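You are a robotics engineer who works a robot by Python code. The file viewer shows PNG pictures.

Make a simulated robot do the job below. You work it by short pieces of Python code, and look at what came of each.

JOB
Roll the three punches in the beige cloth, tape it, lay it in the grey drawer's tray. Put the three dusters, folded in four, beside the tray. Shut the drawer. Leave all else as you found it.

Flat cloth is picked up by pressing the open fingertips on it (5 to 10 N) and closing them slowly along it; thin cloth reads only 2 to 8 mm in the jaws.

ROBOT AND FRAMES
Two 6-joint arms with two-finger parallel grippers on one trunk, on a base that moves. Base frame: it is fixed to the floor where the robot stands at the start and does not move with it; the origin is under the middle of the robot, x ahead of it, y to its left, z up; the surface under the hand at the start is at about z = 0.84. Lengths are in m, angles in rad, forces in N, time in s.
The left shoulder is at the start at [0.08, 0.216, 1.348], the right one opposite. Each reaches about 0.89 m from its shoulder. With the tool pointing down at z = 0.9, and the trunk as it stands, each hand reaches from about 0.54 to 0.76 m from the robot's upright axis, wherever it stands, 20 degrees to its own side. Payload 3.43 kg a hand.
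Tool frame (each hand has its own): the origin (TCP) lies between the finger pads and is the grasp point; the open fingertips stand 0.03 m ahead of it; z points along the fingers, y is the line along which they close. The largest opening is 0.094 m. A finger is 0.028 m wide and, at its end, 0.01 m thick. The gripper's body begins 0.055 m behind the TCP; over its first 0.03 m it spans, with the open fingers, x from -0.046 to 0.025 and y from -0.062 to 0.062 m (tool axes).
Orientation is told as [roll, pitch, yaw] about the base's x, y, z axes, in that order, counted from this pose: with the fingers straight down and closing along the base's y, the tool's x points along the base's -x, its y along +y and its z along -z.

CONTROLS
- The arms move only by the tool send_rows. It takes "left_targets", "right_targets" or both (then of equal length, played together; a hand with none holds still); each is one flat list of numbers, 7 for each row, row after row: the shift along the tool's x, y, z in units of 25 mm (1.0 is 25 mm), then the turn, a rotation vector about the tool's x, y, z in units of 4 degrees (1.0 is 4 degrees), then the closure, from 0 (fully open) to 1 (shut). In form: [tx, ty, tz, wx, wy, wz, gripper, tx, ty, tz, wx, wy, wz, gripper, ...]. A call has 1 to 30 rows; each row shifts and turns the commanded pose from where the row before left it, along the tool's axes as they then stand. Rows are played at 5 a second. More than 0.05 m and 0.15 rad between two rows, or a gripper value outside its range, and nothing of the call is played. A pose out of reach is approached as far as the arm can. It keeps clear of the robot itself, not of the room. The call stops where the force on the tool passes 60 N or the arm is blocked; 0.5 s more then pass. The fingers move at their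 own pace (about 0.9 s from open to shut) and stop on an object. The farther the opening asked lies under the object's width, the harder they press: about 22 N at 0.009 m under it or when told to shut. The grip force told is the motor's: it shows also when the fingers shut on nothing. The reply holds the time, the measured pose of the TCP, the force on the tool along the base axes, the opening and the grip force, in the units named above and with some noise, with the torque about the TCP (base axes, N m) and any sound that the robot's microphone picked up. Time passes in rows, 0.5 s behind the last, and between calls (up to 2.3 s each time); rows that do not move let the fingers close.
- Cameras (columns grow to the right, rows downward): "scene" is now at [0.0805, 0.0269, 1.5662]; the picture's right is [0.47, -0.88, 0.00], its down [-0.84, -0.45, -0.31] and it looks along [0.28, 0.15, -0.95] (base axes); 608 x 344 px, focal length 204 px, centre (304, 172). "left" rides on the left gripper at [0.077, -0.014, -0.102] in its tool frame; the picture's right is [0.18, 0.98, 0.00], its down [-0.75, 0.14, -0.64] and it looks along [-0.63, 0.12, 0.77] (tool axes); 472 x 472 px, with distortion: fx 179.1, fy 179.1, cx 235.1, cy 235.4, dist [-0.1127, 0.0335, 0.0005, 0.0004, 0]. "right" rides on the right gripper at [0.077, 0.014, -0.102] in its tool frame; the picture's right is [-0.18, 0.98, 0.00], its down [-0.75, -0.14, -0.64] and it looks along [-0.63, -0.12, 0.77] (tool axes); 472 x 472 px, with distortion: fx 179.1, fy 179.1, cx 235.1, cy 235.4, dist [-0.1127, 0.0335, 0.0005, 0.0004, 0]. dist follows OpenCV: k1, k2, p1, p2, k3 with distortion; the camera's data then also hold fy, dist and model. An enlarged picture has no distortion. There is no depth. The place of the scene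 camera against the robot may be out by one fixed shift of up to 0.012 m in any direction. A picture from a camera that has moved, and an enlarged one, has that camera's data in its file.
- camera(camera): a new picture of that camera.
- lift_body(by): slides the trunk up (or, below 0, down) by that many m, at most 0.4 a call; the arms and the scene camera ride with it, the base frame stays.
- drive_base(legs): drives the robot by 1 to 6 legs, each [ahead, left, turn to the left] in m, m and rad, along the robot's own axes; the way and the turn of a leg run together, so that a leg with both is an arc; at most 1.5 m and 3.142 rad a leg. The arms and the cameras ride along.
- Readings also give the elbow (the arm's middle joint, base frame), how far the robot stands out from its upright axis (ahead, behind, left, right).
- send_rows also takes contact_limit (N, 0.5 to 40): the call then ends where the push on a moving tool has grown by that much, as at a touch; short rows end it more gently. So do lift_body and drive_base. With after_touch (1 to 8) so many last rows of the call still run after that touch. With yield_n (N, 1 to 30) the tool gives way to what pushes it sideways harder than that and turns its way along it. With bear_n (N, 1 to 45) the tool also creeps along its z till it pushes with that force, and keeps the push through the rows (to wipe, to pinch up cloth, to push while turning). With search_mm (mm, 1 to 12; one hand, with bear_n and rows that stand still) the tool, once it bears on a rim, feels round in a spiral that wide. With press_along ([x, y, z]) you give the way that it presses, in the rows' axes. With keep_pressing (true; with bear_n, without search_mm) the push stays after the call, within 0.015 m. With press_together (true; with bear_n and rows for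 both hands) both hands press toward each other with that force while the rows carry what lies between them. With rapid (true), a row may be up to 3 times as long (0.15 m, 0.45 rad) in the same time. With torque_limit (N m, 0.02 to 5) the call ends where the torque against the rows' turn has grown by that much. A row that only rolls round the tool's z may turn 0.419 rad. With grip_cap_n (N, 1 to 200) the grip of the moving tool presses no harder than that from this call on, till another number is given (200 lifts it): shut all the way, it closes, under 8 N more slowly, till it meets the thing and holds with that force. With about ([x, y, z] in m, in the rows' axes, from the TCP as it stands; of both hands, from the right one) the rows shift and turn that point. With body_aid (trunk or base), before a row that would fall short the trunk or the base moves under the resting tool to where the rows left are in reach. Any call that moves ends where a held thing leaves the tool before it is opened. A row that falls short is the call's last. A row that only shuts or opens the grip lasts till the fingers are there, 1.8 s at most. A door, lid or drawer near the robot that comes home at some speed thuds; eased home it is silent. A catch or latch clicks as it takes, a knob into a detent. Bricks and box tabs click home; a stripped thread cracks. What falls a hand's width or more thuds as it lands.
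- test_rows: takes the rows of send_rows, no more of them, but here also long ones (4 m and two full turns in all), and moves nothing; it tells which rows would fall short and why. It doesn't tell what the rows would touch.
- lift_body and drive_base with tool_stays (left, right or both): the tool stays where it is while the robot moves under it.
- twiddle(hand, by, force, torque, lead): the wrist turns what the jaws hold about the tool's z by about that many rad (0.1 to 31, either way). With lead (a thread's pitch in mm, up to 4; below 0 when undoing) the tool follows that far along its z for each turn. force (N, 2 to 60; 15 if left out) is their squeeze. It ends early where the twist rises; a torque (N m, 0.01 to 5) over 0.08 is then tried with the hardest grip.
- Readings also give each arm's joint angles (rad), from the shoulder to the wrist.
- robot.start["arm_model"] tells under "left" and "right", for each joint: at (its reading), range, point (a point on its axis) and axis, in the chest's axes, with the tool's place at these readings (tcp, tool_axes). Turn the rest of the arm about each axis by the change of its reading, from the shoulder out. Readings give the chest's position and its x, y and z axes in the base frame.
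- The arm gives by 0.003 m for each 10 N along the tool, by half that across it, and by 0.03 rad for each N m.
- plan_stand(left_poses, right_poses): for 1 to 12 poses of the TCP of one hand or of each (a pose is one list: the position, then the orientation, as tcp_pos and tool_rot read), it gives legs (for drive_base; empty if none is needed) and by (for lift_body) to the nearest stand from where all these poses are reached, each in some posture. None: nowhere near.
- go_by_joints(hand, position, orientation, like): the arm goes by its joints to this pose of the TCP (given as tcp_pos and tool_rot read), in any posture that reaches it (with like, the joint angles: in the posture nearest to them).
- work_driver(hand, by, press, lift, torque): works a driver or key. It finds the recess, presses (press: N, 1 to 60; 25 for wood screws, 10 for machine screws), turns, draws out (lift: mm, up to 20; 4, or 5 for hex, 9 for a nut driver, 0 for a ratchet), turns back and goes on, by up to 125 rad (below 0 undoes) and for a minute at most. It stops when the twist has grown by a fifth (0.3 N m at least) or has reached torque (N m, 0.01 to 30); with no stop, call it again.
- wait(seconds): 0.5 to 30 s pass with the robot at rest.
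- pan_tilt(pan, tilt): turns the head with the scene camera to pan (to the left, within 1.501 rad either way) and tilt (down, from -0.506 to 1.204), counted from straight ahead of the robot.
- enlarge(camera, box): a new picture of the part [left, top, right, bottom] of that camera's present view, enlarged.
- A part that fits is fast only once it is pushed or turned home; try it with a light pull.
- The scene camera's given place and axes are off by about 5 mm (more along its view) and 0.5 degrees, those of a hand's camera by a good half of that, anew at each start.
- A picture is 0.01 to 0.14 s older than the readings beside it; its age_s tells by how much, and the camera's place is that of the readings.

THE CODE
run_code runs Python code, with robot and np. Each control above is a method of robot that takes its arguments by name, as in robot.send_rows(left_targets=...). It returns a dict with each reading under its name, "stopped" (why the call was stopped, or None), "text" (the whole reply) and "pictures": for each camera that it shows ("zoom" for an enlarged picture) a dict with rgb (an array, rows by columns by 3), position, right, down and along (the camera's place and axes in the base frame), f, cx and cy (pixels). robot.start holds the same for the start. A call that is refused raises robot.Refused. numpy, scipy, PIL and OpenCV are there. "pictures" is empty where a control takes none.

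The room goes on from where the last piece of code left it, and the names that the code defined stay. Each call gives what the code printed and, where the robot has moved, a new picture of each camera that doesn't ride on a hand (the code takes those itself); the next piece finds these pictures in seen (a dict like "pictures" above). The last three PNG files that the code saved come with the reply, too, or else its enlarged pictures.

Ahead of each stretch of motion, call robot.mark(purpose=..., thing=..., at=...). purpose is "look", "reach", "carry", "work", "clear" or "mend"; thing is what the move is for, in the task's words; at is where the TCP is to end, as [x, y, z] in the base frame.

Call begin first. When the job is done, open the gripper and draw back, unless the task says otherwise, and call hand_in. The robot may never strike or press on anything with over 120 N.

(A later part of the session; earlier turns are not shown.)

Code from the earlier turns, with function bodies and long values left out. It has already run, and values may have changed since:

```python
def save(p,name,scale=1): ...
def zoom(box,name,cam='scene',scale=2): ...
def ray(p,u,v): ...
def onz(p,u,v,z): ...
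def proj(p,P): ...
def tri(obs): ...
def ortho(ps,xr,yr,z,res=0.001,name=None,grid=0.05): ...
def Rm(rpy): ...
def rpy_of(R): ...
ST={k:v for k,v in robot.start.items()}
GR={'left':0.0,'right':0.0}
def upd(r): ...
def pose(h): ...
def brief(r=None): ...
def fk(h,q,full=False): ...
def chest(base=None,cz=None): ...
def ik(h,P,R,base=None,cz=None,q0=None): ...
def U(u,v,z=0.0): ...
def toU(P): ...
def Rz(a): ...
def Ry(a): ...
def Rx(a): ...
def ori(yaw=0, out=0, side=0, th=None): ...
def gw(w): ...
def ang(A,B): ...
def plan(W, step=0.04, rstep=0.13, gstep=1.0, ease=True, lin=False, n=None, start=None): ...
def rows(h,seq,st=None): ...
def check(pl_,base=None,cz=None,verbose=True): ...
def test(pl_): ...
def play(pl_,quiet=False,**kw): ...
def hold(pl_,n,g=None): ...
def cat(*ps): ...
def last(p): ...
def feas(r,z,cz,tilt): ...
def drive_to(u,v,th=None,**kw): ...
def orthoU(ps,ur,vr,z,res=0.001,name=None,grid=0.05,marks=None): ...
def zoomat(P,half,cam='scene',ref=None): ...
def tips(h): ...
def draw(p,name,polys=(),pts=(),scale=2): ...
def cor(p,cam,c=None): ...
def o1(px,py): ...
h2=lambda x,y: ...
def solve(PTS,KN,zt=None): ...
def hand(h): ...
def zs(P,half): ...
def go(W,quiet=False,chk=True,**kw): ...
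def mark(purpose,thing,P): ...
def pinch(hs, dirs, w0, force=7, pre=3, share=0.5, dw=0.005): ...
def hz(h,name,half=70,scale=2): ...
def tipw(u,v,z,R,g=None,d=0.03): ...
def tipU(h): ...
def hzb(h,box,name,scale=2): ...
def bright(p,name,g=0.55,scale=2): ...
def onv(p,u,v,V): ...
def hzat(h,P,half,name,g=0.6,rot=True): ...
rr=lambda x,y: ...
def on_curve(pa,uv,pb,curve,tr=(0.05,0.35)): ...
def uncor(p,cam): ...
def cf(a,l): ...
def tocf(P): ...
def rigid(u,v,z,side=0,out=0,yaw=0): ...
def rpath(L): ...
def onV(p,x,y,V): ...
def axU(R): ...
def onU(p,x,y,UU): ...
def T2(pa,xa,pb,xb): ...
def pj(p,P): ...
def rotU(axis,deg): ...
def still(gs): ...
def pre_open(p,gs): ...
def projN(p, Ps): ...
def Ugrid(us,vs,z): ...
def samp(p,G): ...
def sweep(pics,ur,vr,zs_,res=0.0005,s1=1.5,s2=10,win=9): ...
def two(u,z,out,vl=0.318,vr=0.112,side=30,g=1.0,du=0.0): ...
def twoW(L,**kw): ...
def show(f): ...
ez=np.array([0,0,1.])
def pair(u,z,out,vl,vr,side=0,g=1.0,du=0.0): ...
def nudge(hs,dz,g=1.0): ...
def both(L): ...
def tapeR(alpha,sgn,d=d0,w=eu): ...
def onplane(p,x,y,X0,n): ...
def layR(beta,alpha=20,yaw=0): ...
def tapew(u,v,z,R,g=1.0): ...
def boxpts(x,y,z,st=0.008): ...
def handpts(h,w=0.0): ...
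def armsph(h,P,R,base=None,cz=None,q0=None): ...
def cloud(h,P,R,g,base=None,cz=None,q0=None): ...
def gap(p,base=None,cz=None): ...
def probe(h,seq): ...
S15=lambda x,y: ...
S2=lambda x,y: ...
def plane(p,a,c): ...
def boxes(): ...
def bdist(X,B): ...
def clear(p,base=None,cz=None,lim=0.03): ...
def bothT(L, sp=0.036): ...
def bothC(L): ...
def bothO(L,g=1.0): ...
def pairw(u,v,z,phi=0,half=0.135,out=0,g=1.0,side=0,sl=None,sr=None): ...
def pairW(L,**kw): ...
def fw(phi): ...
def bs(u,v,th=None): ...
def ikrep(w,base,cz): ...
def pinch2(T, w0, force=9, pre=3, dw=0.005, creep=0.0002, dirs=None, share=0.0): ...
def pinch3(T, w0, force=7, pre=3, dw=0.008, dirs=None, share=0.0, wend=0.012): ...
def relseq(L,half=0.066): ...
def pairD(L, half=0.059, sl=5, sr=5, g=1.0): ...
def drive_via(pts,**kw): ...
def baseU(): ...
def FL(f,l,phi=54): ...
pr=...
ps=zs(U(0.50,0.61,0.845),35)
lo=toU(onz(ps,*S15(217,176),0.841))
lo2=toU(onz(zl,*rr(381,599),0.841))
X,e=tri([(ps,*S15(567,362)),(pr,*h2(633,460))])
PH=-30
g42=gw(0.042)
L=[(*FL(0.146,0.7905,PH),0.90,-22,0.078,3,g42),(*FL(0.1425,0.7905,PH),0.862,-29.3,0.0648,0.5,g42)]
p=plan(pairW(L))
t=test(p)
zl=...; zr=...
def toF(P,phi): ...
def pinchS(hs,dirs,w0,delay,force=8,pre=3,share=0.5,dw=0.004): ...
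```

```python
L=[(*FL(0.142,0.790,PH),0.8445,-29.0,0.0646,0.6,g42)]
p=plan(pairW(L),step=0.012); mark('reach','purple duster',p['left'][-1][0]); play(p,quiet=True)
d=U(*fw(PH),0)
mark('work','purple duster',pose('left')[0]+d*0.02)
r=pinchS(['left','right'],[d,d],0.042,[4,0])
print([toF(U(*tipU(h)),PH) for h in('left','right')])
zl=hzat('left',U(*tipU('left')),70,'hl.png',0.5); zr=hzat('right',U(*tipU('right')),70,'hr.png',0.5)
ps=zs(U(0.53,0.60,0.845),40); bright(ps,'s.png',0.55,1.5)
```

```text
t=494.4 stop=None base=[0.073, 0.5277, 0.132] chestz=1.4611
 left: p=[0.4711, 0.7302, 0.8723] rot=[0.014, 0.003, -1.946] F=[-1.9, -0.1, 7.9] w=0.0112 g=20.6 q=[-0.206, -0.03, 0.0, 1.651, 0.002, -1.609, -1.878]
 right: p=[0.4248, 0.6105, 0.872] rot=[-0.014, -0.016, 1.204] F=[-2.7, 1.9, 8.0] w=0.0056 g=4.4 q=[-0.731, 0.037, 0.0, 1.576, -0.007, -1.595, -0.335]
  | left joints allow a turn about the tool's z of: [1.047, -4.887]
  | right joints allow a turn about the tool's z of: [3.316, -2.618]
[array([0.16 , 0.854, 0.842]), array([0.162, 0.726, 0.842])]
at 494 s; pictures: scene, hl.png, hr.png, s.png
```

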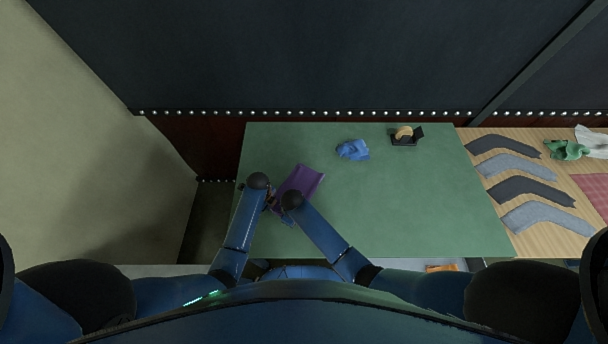

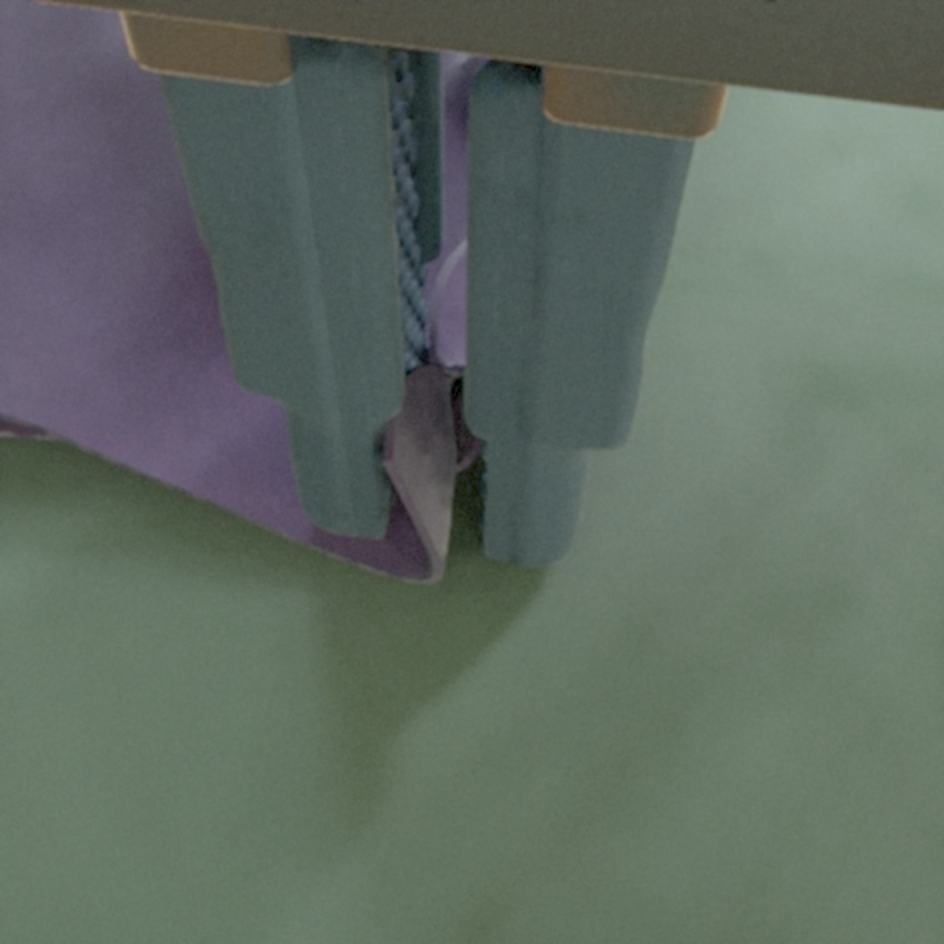

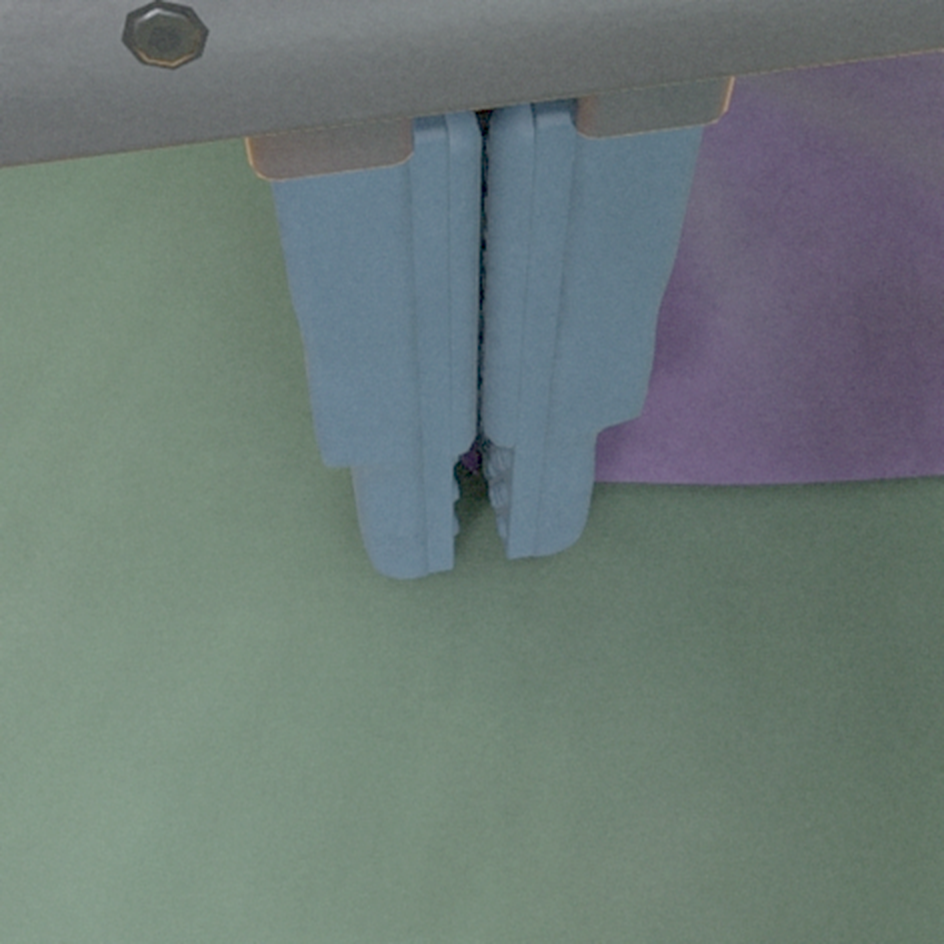

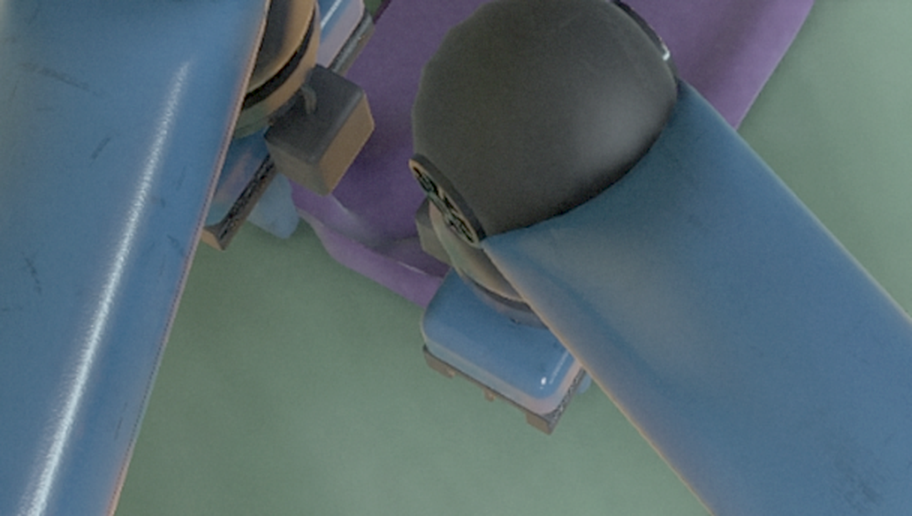

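```python
PL,RLc=pose('left'); PR,RRc=pose('right')
mark('carry','purple duster',PL+ez*0.025)
p={'left':[(PL+ez*z_,RLc,1.0) for z_ in(0.004,0.006,0.006)],'right':[(PR+ez*z_,RRc,1.0) for z_ in(0.004,0.006,0.006)]}
r=play(p,grip_cap_n=200)
if ST['right_gripper_force']>15:
    p=plan(nudge(['left','right'],0.022),n=3); r=play(p)
print([toF(U(*tipU(h)),PH) for h in('left','right')])
zl=hzat('left',U(*tipU('left')),70,'hl.png',0.5); zr=hzat('right',U(*tipU('right')),70,'hr.png',0.5)
ps=zs(U(0.53,0.60,0.845),40); bright(ps,'s.png',0.55,1.5)
```

```text
t=495.6 stop=None base=[0.073, 0.5277, 0.132] chestz=1.4611
 left: p=[0.4721, 0.7299, 0.8746] rot=[0.009, 0.005, -1.944] F=[0.0, 0.7, -0.9] w=0.0112 g=20.2 q=[-0.209, -0.03, 0.0, 1.66, -0.002, -1.62, -1.873]
 right: p=[0.4258, 0.6096, 0.8744] rot=[-0.01, -0.007, 1.202] F=[-1.1, -1.7, 0.1] w=0.0032 g=21.8 q=[-0.731, 0.037, 0.0, 1.585, -0.007, -1.611, -0.335]
  | left joints allow a turn about the tool's z of: [1.047, -4.887]
  | right joints allow a turn about the tool's z of: [3.316, -2.618]
t=496.5 stop=None base=[0.073, 0.5277, 0.132] chestz=1.4611
 left: p=[0.4719, 0.73, 0.8964] rot=[0.009, 0.005, -1.944] F=[1.5, 1.6, -0.2] w=0.0112 g=20.5 q=[-0.208, -0.031, 0.0, 1.73, -0.002, -1.688, -1.874]
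 right: p=[0.4262, 0.6092, 0.8969] rot=[-0.01, -0.009, 1.202] F=[-0.8, 0.4, -1.5] w=0.0032 g=22.5 q=[-0.73, 0.035, 0.0, 1.656, -0.007, -1.681, -0.337]
  | left joints allow a turn about the tool's z of: [1.047, -4.887]
  | right joints allow a turn about the tool's z of: [3.316, -2.618]
[array([0.16 , 0.855, 0.866]), array([0.164, 0.726, 0.867])]
at 497 s; pictures: scene, hl.png, hr.png, s.png
```

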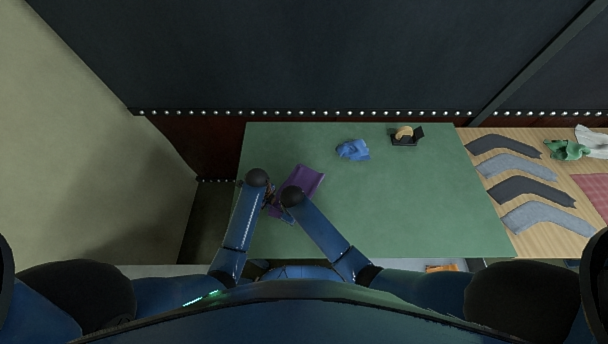

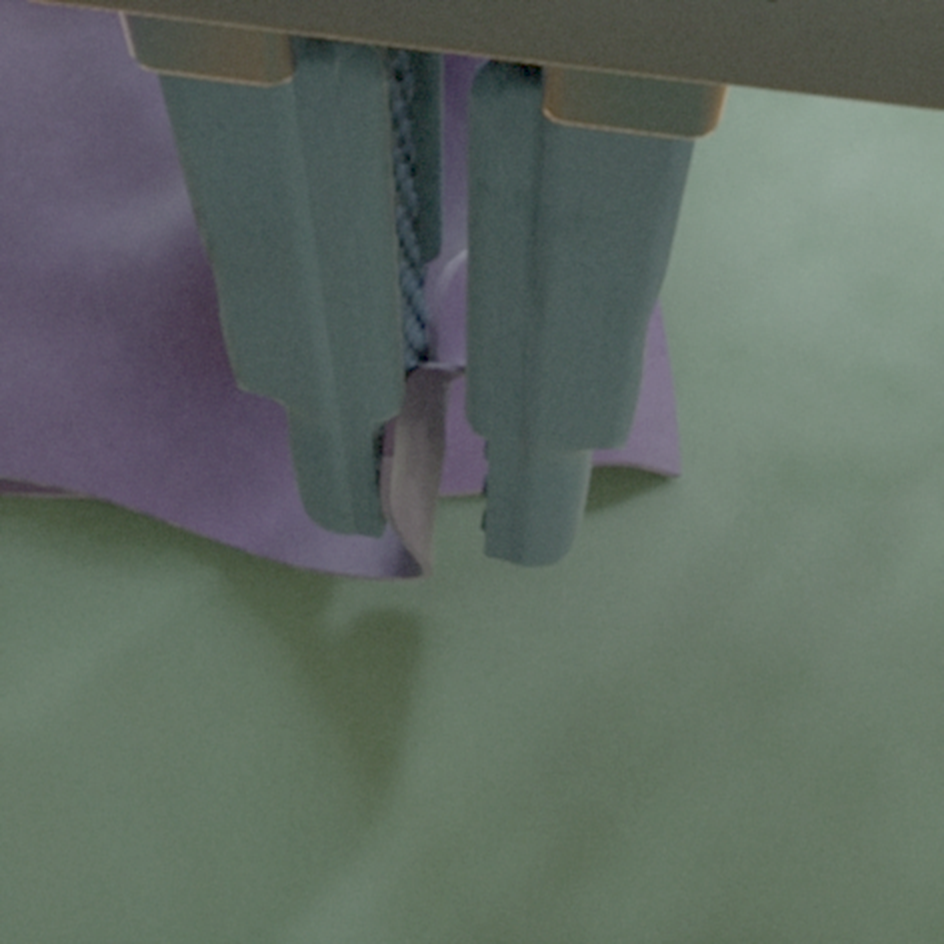

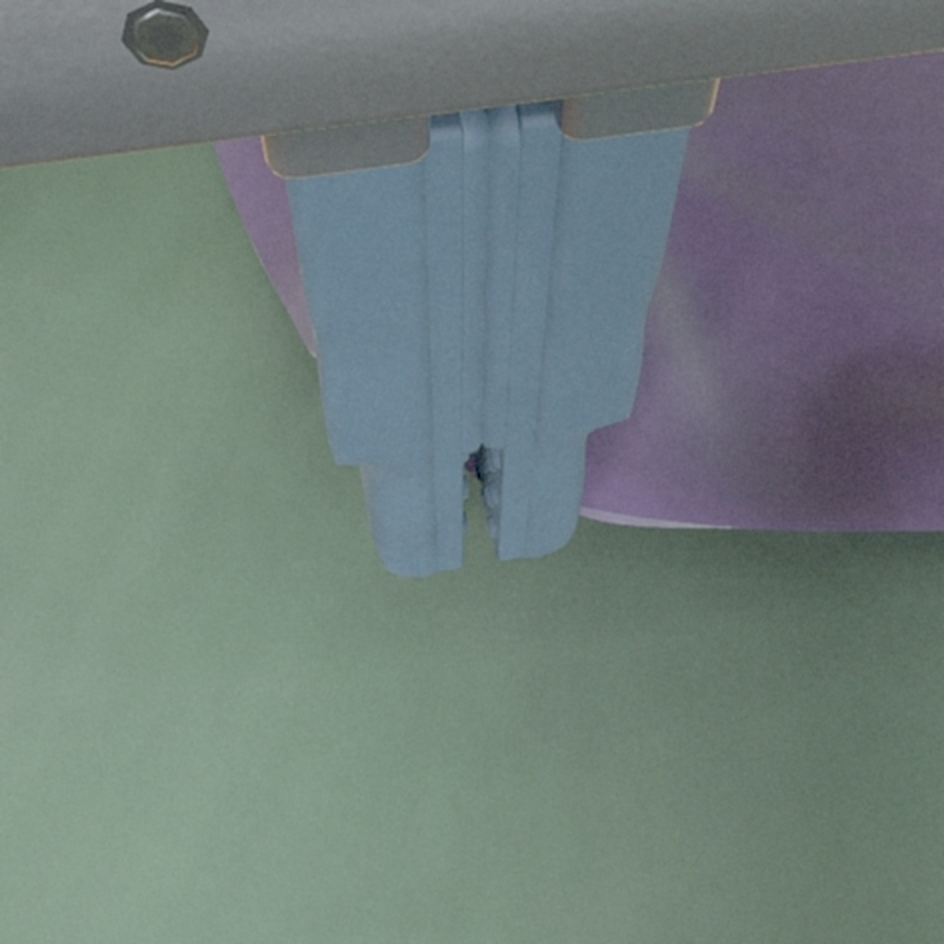

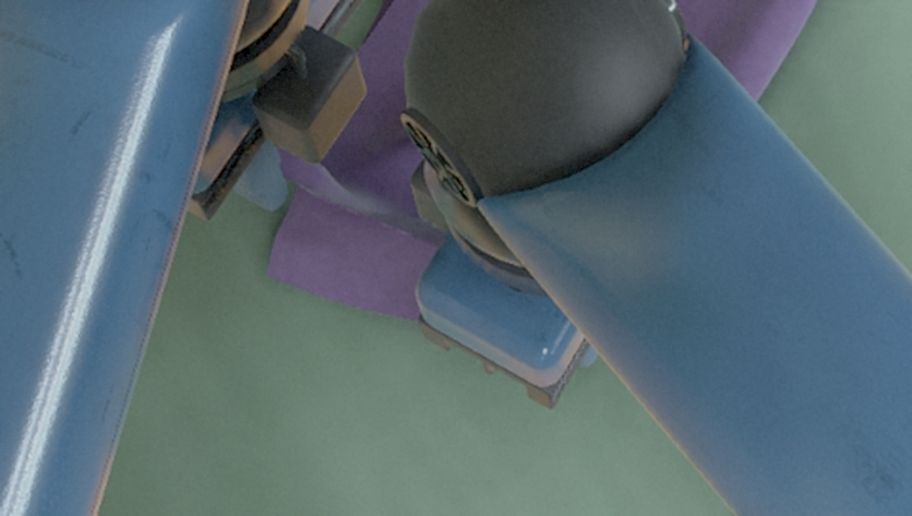

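```python
X,e=tri([(ps,*S15(268,275)),(zl,*rr(680,475))]); print('lower corner',toF(X,PH),e)
for x,y in[(630,466),(590,467),(460,494),(90,497)]: print(toF(onz(zl,*rr(x,y),0.843),PH))
print('scene edge',[toF(onz(ps,*S15(x,y),0.843),PH) for x,y in[(268,275),(320,295),(370,311),(418,320),(278,230),(295,192)]])
print('right cam edge',[toF(onz(zr,*rr(x,y),z_),PH) for x,y,z_ in[(218,145,0.845),(260,250,0.85),(315,355,0.855)]])
print('top',toF(onz(zl,*rr(428,574),0.866),PH),toF(onz(zl,*rr(440,370),0.885),PH))
zl2=hzat('left',U(*tipU('left')),130,'hl.png',0.5); zr2=hzat('right',U(*tipU('right')),130,'hr.png',0.5)
```

```text
lower corner [0.129 0.837 0.839] [0.00019244994508903573, 0.00019244994508894544]
[0.137 0.839 0.843]
[0.143 0.841 0.843]
[0.161 0.849 0.843]
[0.215 0.86  0.843]
scene edge [array([0.129, 0.836, 0.843]), array([0.132, 0.815, 0.843]), array([0.136, 0.795, 0.843]), array([0.142, 0.778, 0.843]), array([0.145, 0.843, 0.843]), array([0.16 , 0.846, 0.843])]
right cam edge [array([0.132, 0.82 , 0.845]), array([0.139, 0.785, 0.85 ]), array([0.147, 0.756, 0.855])]
top [0.16  0.872 0.866] [0.161 0.856 0.885]
at 497 s; pictures: hl.png, hr.png
```

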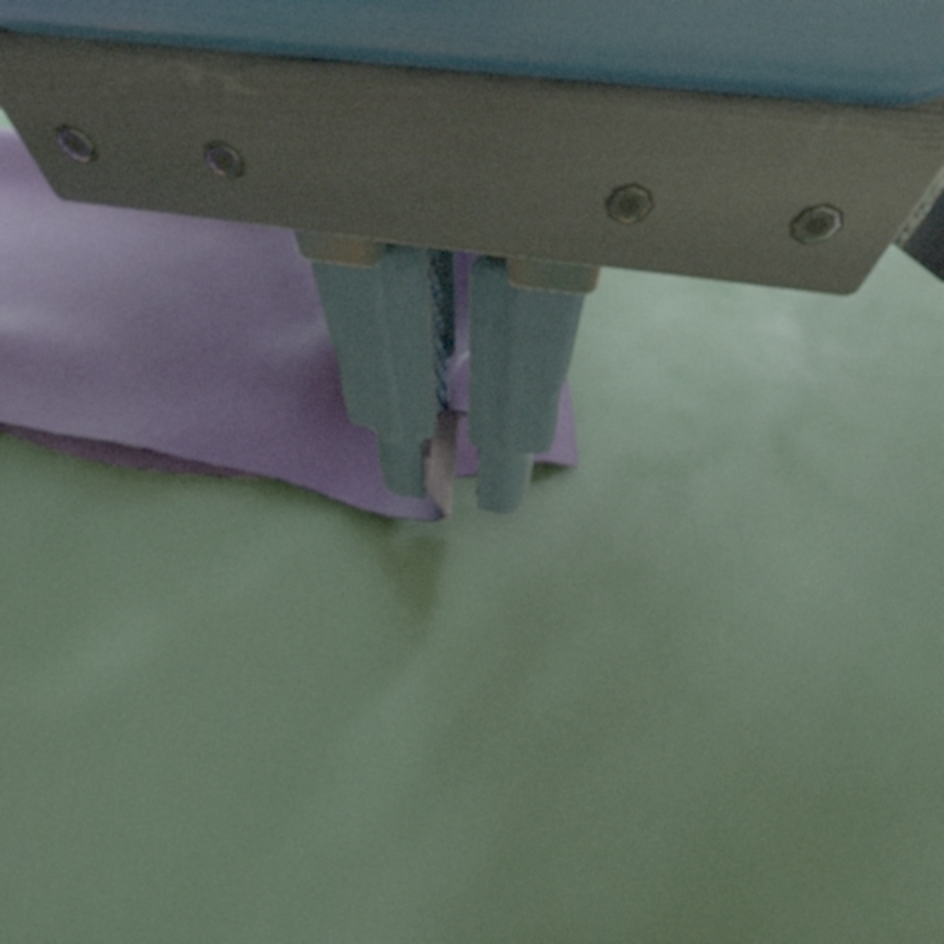

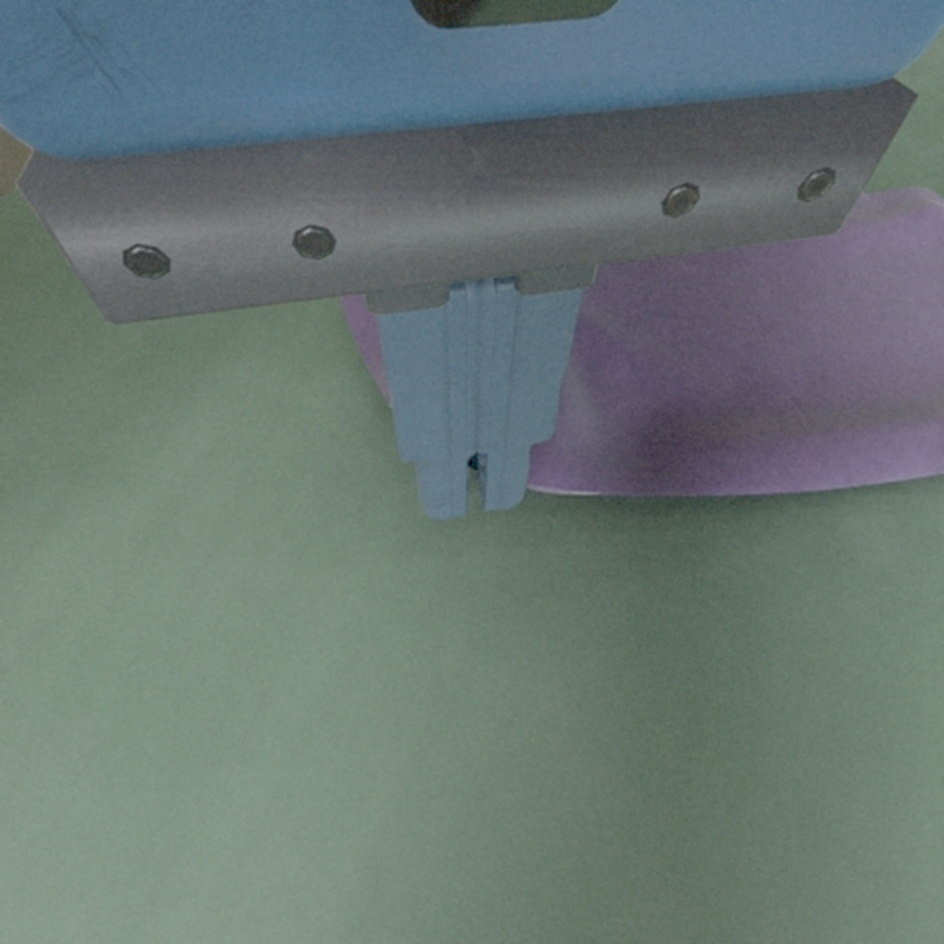

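```python
def one(h,f,l,z,phi,out=0,side=0,g=1.0,ph=None):
    u,v=FL(f,l,PH if ph is None else ph); return pairw(u,v,z,phi,0.0,out,g,side)[h]
g46=gw(0.046)
W={'left':[one('left',0.158,0.850,0.860,-29,0.6,0,1.0),one('left',0.150,0.848,0.860,-29,0.6,0,gw(0.03)),one('left',0.142,0.844,0.861,-29,0.6,0,g46)],
   'right':[one('right',0.162,0.728,0.858,-29,0.6,12),one('right',0.160,0.731,0.854,-29,0.6,16),one('right',0.159,0.733,0.853,-29,0.6,18)]}
p=plan(W,step=0.01,rstep=0.08); t=test(p); check(p); gap(p)
p2=plan({'left':[one('left',0.142,0.842,0.8445,-29,0.6,0,g46),one('left',0.162,0.842,0.842,-29,0.6,0,1.0)],'right':[last(p)['right']]*2},start=last(p)); gap(p2); print(test(cat(p,p2))['text'][:30])
```

```text
every row is in reach
left 6 rows; worst 0.0 qmin [-0.21 -0.08  0.    1.71 -0.   -1.68 -1.88] qmax [-0.2  -0.03  0.    1.77  0.   -1.67 -1.87] elbow zmin 1.097
right 6 rows; worst 0.0 qmin [-0.72 -0.12  0.    1.66  0.01 -1.64 -0.4 ] qmax [-0.68  0.02  0.    1.74  0.11 -1.33 -0.35] elbow zmin 1.097
gap hand-hand 0.040 hand-arm 0.049 arm-arm 0.037 | lowest L 0.860 R 0.849 rows [0 0 0 3 5]
gap hand-hand 0.052 hand-arm 0.068 arm-arm 0.078 | lowest L 0.842 R 0.849 rows [1 1 1 1 0]
every row is in reach
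every row is in reach
at 497 s; pictures: scene
```

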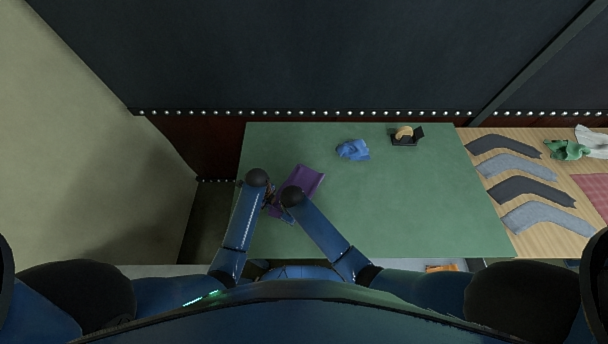

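```python
W['right']=[one('right',0.162,0.728,0.858,-29,0.6,6),one('right',0.160,0.731,0.853,-29,0.6,9),one('right',0.159,0.733,0.851,-29,0.6,11)]
p=plan(W,step=0.01,rstep=0.08); t=test(p); gap(p)
p2=plan({'left':[one('left',0.142,0.842,0.8445,-29,0.6,0,g46),one('left',0.162,0.842,0.842,-29,0.6,0,1.0)],'right':[last(p)['right']]*2},start=last(p)); gap(p2); t=test(cat(p,p2))
if 'every row' in t['text']:
    mark('mend','purple duster',p['left'][-1][0]); r=play(p)
    zl=hzat('left',U(*tipU('left')),80,'hl.png',0.5); zr=hzat('right',U(*tipU('right')),80,'hr.png',0.5)
    ps=zs(U(0.53,0.60,0.845),40); bright(ps,'s.png',0.55,1.5)
```

```text
every row is in reach
gap hand-hand 0.039 hand-arm 0.048 arm-arm 0.036 | lowest L 0.860 R 0.848 rows [0 0 0 1 3]
gap hand-hand 0.038 hand-arm 0.052 arm-arm 0.052 | lowest L 0.842 R 0.848 rows [0 1 1 1 0]
every row is in reach
t=497.8 stop=None base=[0.073, 0.5277, 0.132] chestz=1.4611
 left: p=[0.4507, 0.7278, 0.8909] rot=[0.01, -0.002, -1.939] F=[0.6, 1.3, 0.7] w=0.0464 g=0.1 q=[-0.216, -0.089, 0.0, 1.773, 0.003, -1.674, -1.859]
 right: p=[0.4216, 0.6128, 0.8801] rot=[-0.012, -0.183, 1.202] F=[-2.0, -2.2, 0.5] w=0.0032 g=22.3 q=[-0.712, -0.058, 0.0, 1.696, 0.052, -1.463, -0.354]
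  | left joints allow a turn about the tool's z of: [1.047, -4.712]
  | right joints allow a turn about the tool's z of: [3.316, -2.618]
at 498 s; pictures: scene, hl.png, hr.png, s.png
```

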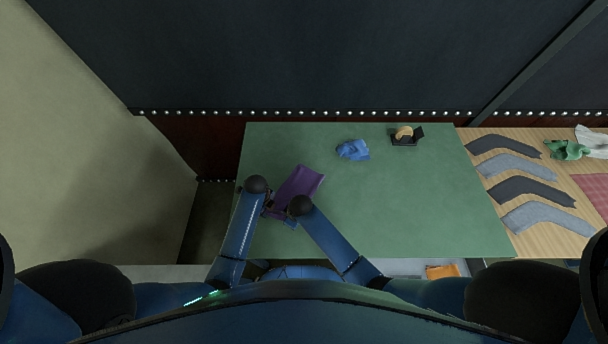

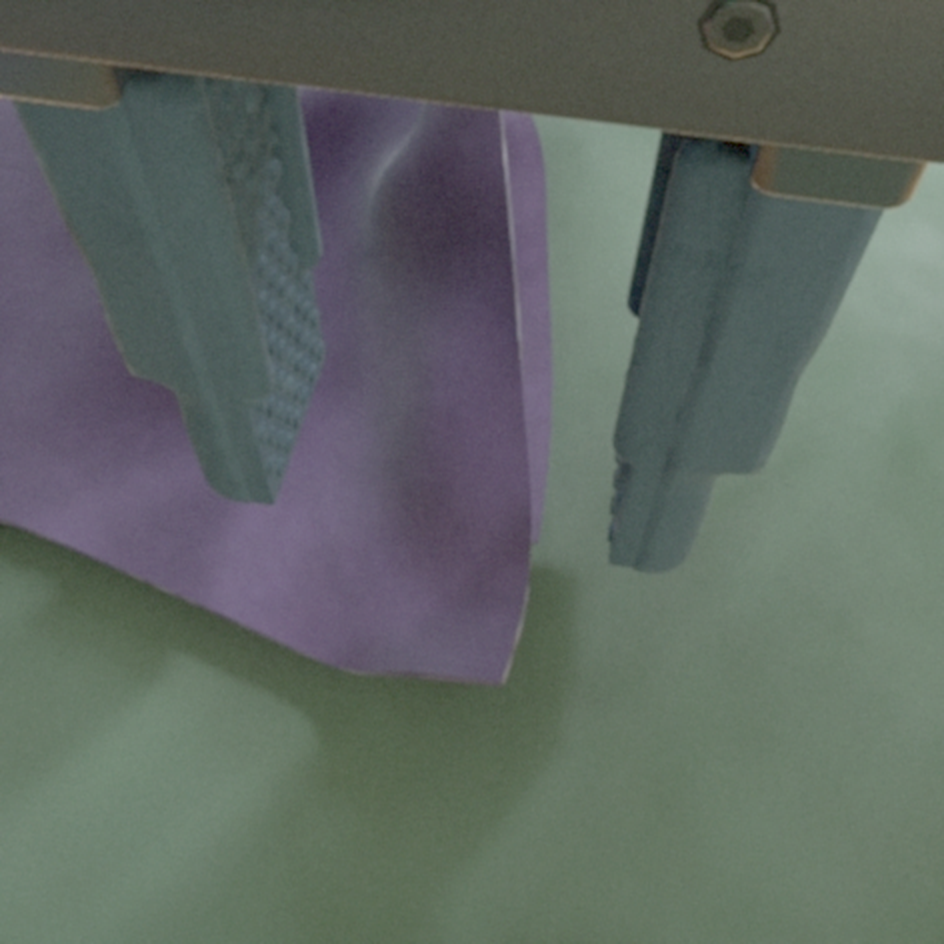

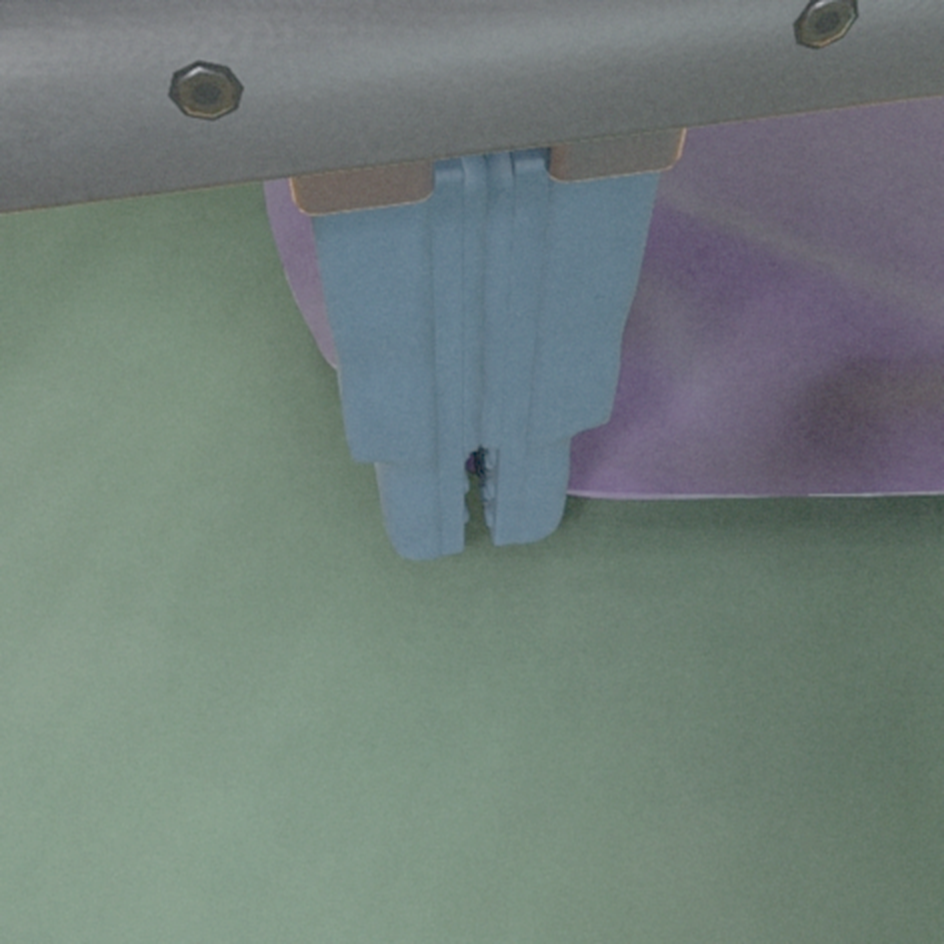

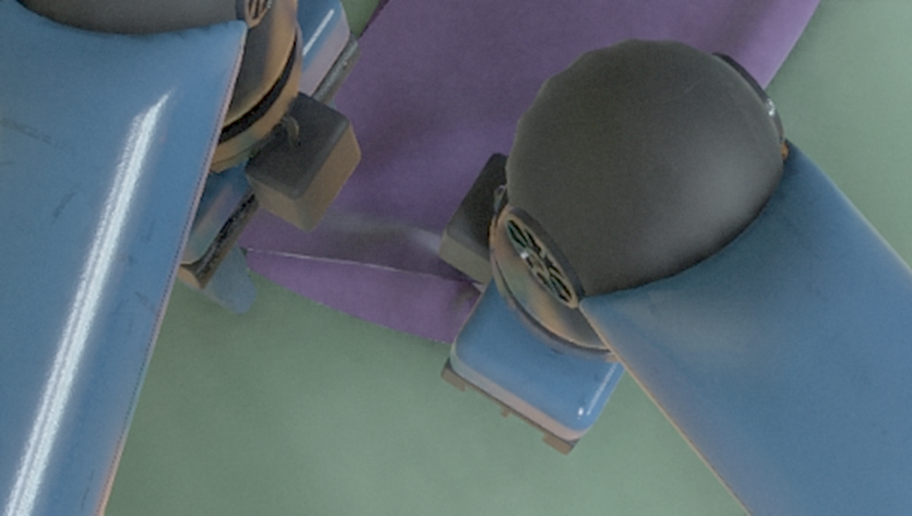

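```python
print('lower',[toF(onz(zl,*rr(x,y),0.8415),PH) for x,y in[(540,541),(548,470),(552,380),(548,250),(543,150)]])
print('top',[toF(onz(zl,*rr(x,y),0.848),PH) for x,y in[(503,683),(528,590),(530,500),(520,350),(360,673),(0,523)]])
print('scene lower',[toF(onz(ps,*S15(x,y),0.8415),PH) for x,y in[(248,266),(320,303),(400,331),(448,342)]])
print('scene top',[toF(onz(ps,*S15(x,y),0.85),PH) for x,y in[(243,249),(320,257),(400,270),(470,282)]])
print([toF(U(*tipU(h)),PH) for h in('left','right')])
```

```text
lower [array([0.128, 0.848, 0.842]), array([0.128, 0.834, 0.842]), array([0.13 , 0.816, 0.842]), array([0.135, 0.784, 0.842]), array([0.141, 0.755, 0.842])]
top [array([0.129, 0.873, 0.848]), array([0.128, 0.859, 0.848]), array([0.13 , 0.844, 0.848]), array([0.136, 0.815, 0.848]), array([0.149, 0.875, 0.848]), array([0.21 , 0.864, 0.848])]
scene lower [array([0.128, 0.845, 0.842]), array([0.13 , 0.814, 0.842]), array([0.136, 0.782, 0.842]), array([0.141, 0.765, 0.842])]
scene top [array([0.131, 0.847, 0.85 ]), array([0.143, 0.821, 0.85 ]), array([0.153, 0.793, 0.85 ]), array([0.163, 0.768, 0.85 ])]
[array([0.142, 0.844, 0.861]), array([0.158, 0.732, 0.851])]
at 498 s; pictures: none, as the robot has not moved
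```

```python
p=plan({'left':[one('left',0.1445,0.840,0.8445,-29,0.6,0,g42)]},step=0.012); gap(p); t=test(p)
if 'every row' in t['text']:
    mark('mend','purple duster',p['left'][-1][0]); play(p,quiet=True)
    r=pinchS(['left'],[d],0.042,[0])
    print([toF(U(*tipU(h)),PH) for h in('left','right')])
    zl=hzat('left',U(*tipU('left')),70,'hl.png',0.5)
    ps=zs(U(0.53,0.60,0.845),40); bright(ps,'s.png',0.55,1.5)
```

```text
gap hand-hand 0.036 hand-arm 0.050 arm-arm 0.051 | lowest L 0.844 R 0.848 rows [2 2 2 2 0]
every row is in reach
t=503.0 stop=None base=[0.073, 0.5277, 0.132] chestz=1.4611
 left: p=[0.4698, 0.7159, 0.8723] rot=[0.017, 0.0, -1.939] F=[0.3, 0.8, 7.9] w=0.0064 g=7.3 q=[-0.244, -0.033, 0.0, 1.655, 0.005, -1.607, -1.831]
 right: p=[0.4215, 0.6131, 0.8802] rot=[-0.012, -0.183, 1.202] F=[-2.4, 0.2, -1.9] w=0.0032 g=21.6 q=[-0.712, -0.056, 0.0, 1.693, 0.052, -1.463, -0.354]
  | left joints allow a turn about the tool's z of: [1.047, -4.712]
[array([0.164, 0.841, 0.842]), array([0.158, 0.733, 0.851])]
at 503 s; pictures: scene, hl.png, s.png
```

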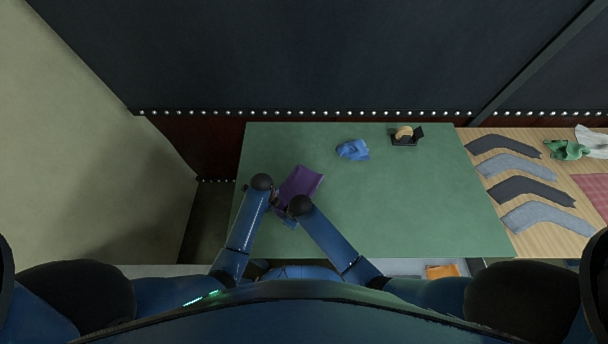

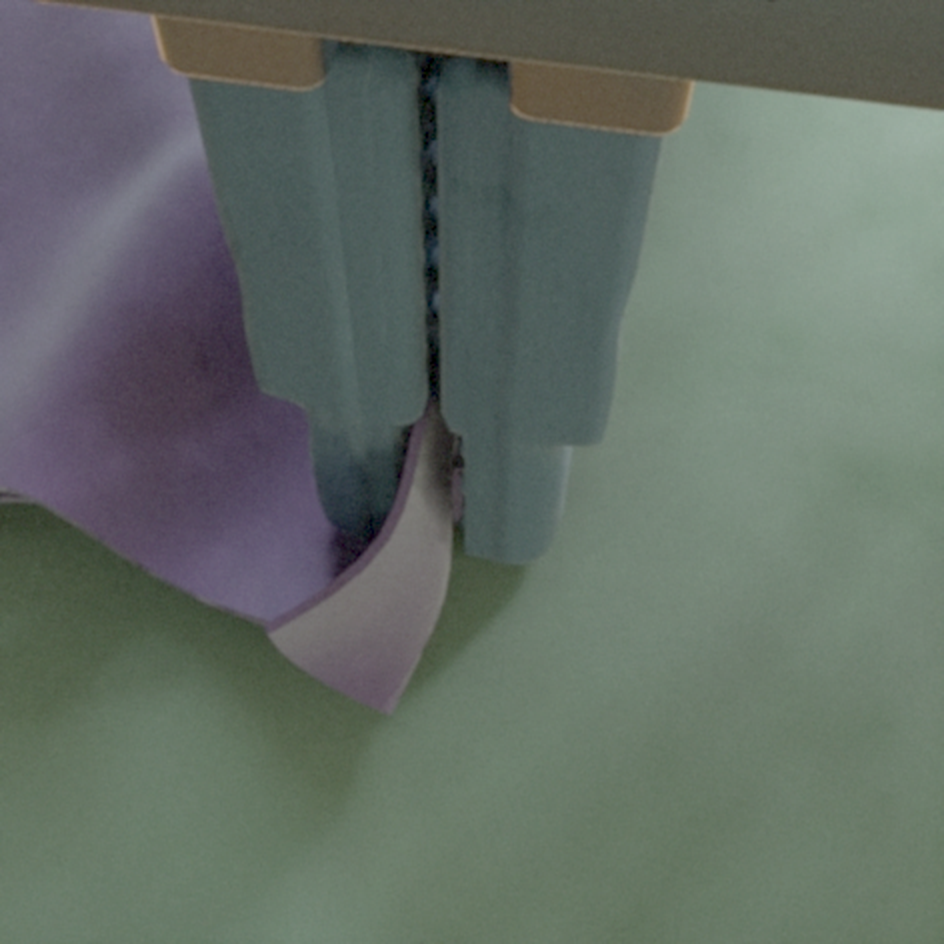

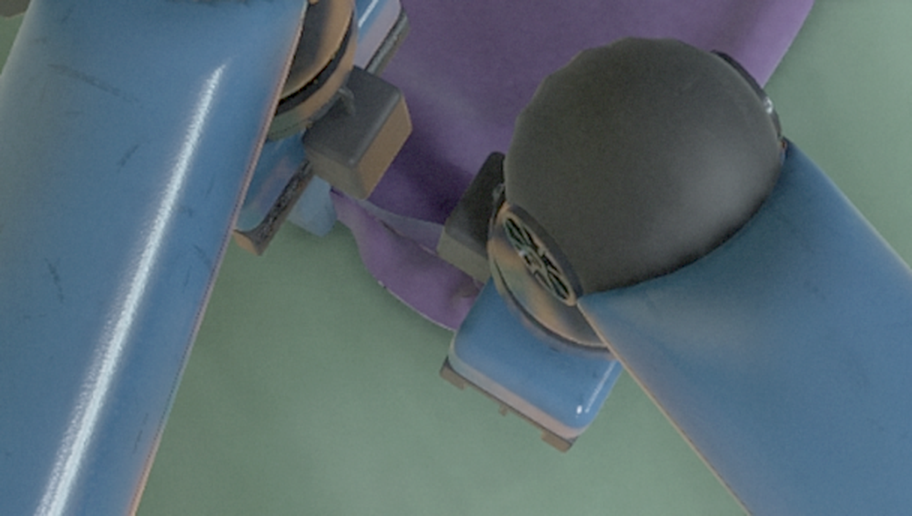

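```python
PL,RLc=pose('left')
mark('carry','purple duster',PL+ez*0.03)
r=play({'left':[(PL+ez*z_,RLc,1.0) for z_ in(0.004,0.006,0.006)]},grip_cap_n=200)
if ST['left_gripper_force']>15:
    p=plan({'left':[one('left',0.166,0.845,0.878,-29,3,2)],'right':[one('right',0.162,0.729,0.878,-29,3,8)]},n=3); gap(p); r=play(p)
zl=hzat('left',U(*tipU('left')),90,'hl.png',0.5); zr=hzat('right',U(*tipU('right')),90,'hr.png',0.5)
ps=zs(U(0.53,0.60,0.845),40); bright(ps,'s.png',0.55,1.5)
```

```text
t=503.7 stop=None base=[0.0731, 0.5277, 0.13] chestz=1.461
 left: p=[0.4701, 0.7162, 0.8747] rot=[0.014, -0.004, -1.939] F=[0.0, 0.1, -0.8] w=0.004 g=3.3 q=[-0.243, -0.033, 0.0, 1.665, 0.007, -1.618, -1.833]
 right: p=[0.4223, 0.6132, 0.8802] rot=[-0.01, -0.183, 1.202] F=[-2.8, 0.8, -1.1] w=0.0032 g=21.9 q=[-0.712, -0.056, 0.0, 1.695, 0.052, -1.464, -0.354]
  | left joints allow a turn about the tool's z of: [1.047, -4.712]
at 504 s; pictures: scene, hl.png, hr.png, s.png
```

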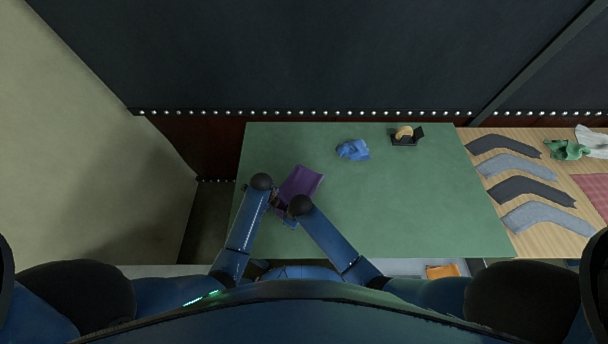

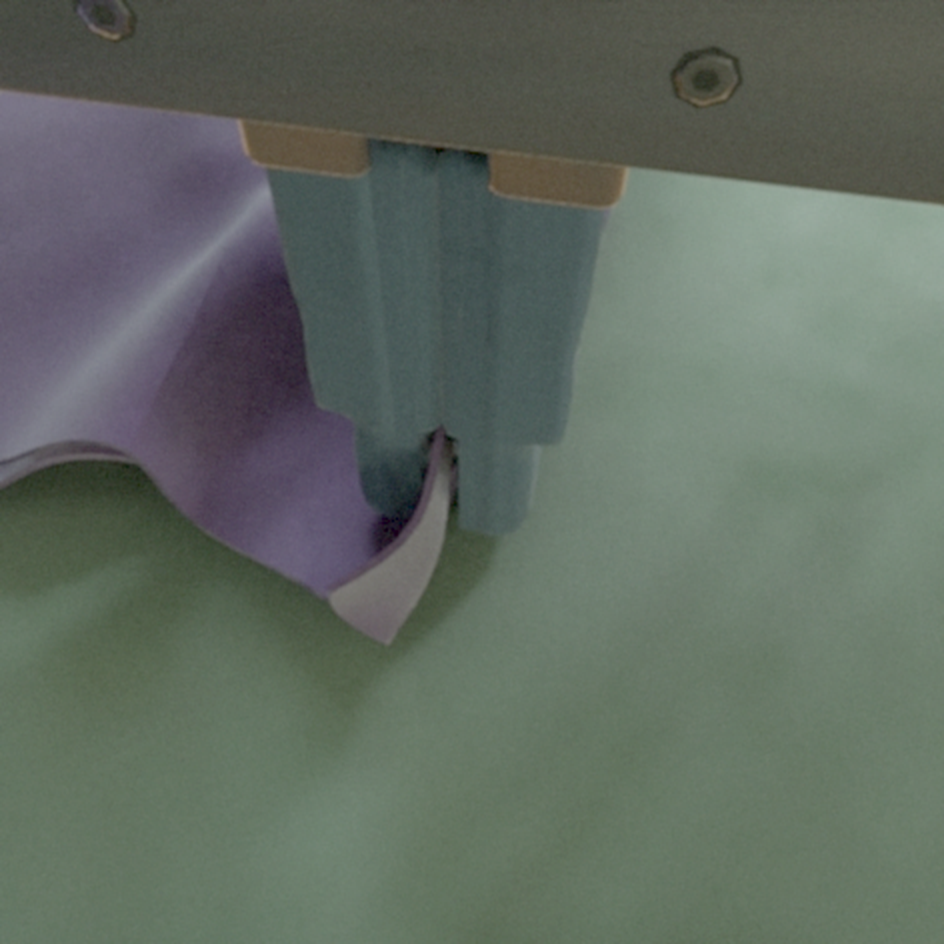

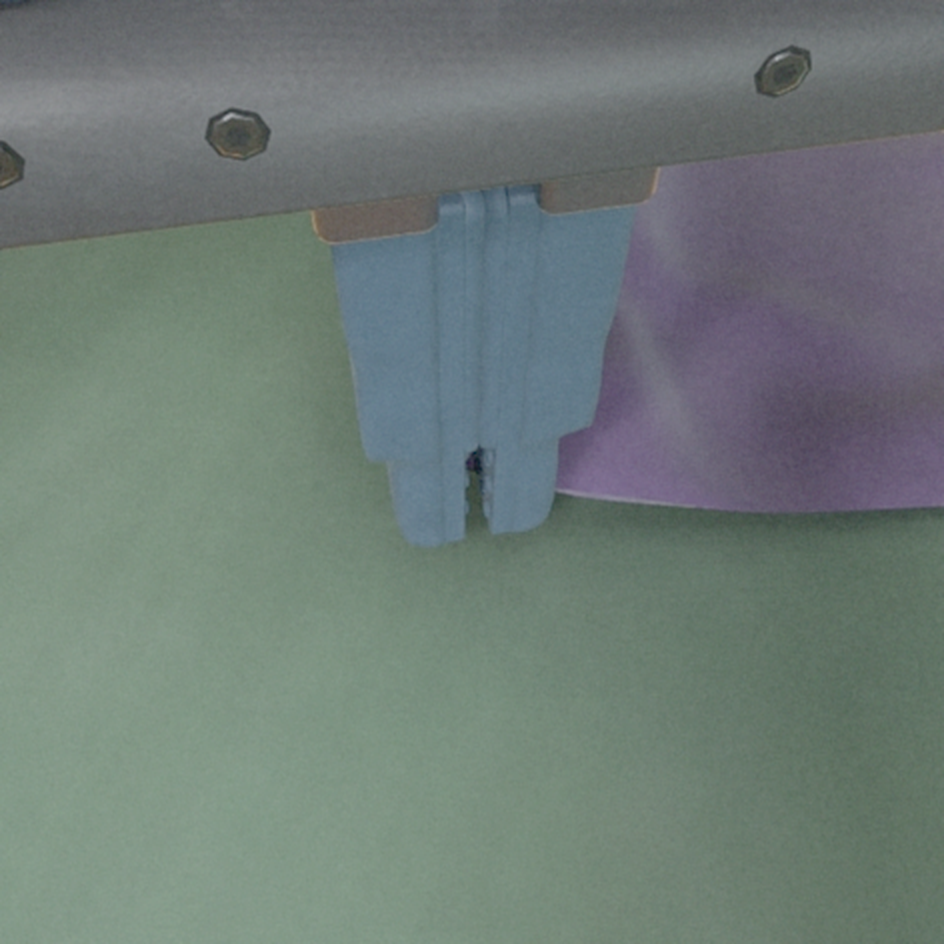

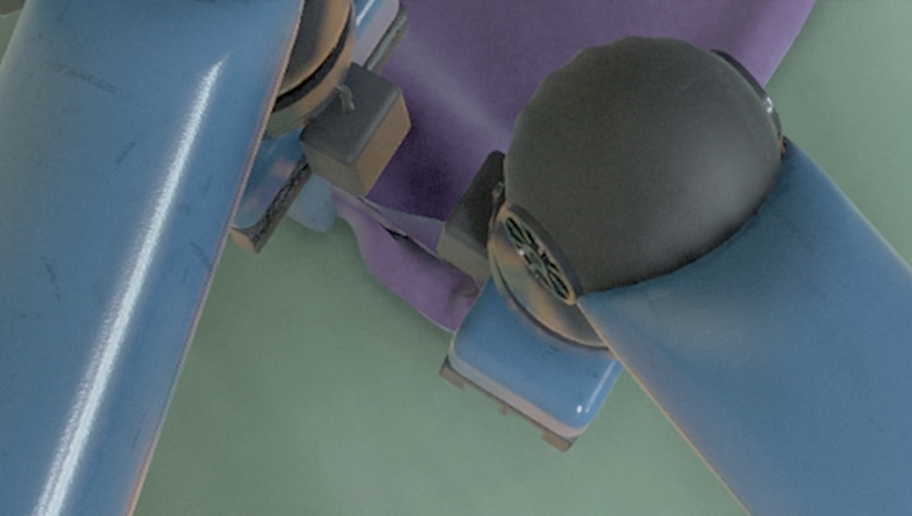

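```python
W={'left':[one('left',0.165,0.842,0.852,-29,1,0),one('left',0.166,0.845,0.878,-29,3,2)],'right':[one('right',0.159,0.732,0.854,-29,1,11),one('right',0.162,0.729,0.878,-29,3,8)]}
p=plan(W,step=0.008); gap(p); r=play(p,grip_cap_n=200)
zl=hzat('left',U(*tipU('left')),90,'hl.png',0.5); zr=hzat('right',U(*tipU('right')),90,'hr.png',0.5)
ps=zs(U(0.53,0.60,0.845),40); bright(ps,'s.png',0.55,1.5)
```

```text
gap hand-hand 0.038 hand-arm 0.052 arm-arm 0.050 | lowest L 0.848 R 0.849 rows [0 0 0 0 0]
t=505.3 stop=None base=[0.073, 0.5277, 0.132] chestz=1.4611
 left: p=[0.4719, 0.7198, 0.9078] rot=[0.047, -0.031, -1.95] F=[0.9, 0.5, -1.1] w=0.004 g=2.4 q=[-0.209, -0.042, 0.0, 1.777, 0.045, -1.698, -1.868]
 right: p=[0.423, 0.6101, 0.9068] rot=[-0.054, -0.141, 1.208] F=[-2.8, -0.3, -1.1] w=0.0032 g=22.7 q=[-0.735, -0.047, 0.0, 1.772, -0.005, -1.574, -0.333]
  | left joints allow a turn about the tool's z of: [1.047, -4.887]
  | right joints allow a turn about the tool's z of: [3.316, -2.618]
at 505 s; pictures: scene, hl.png, hr.png, s.png
```

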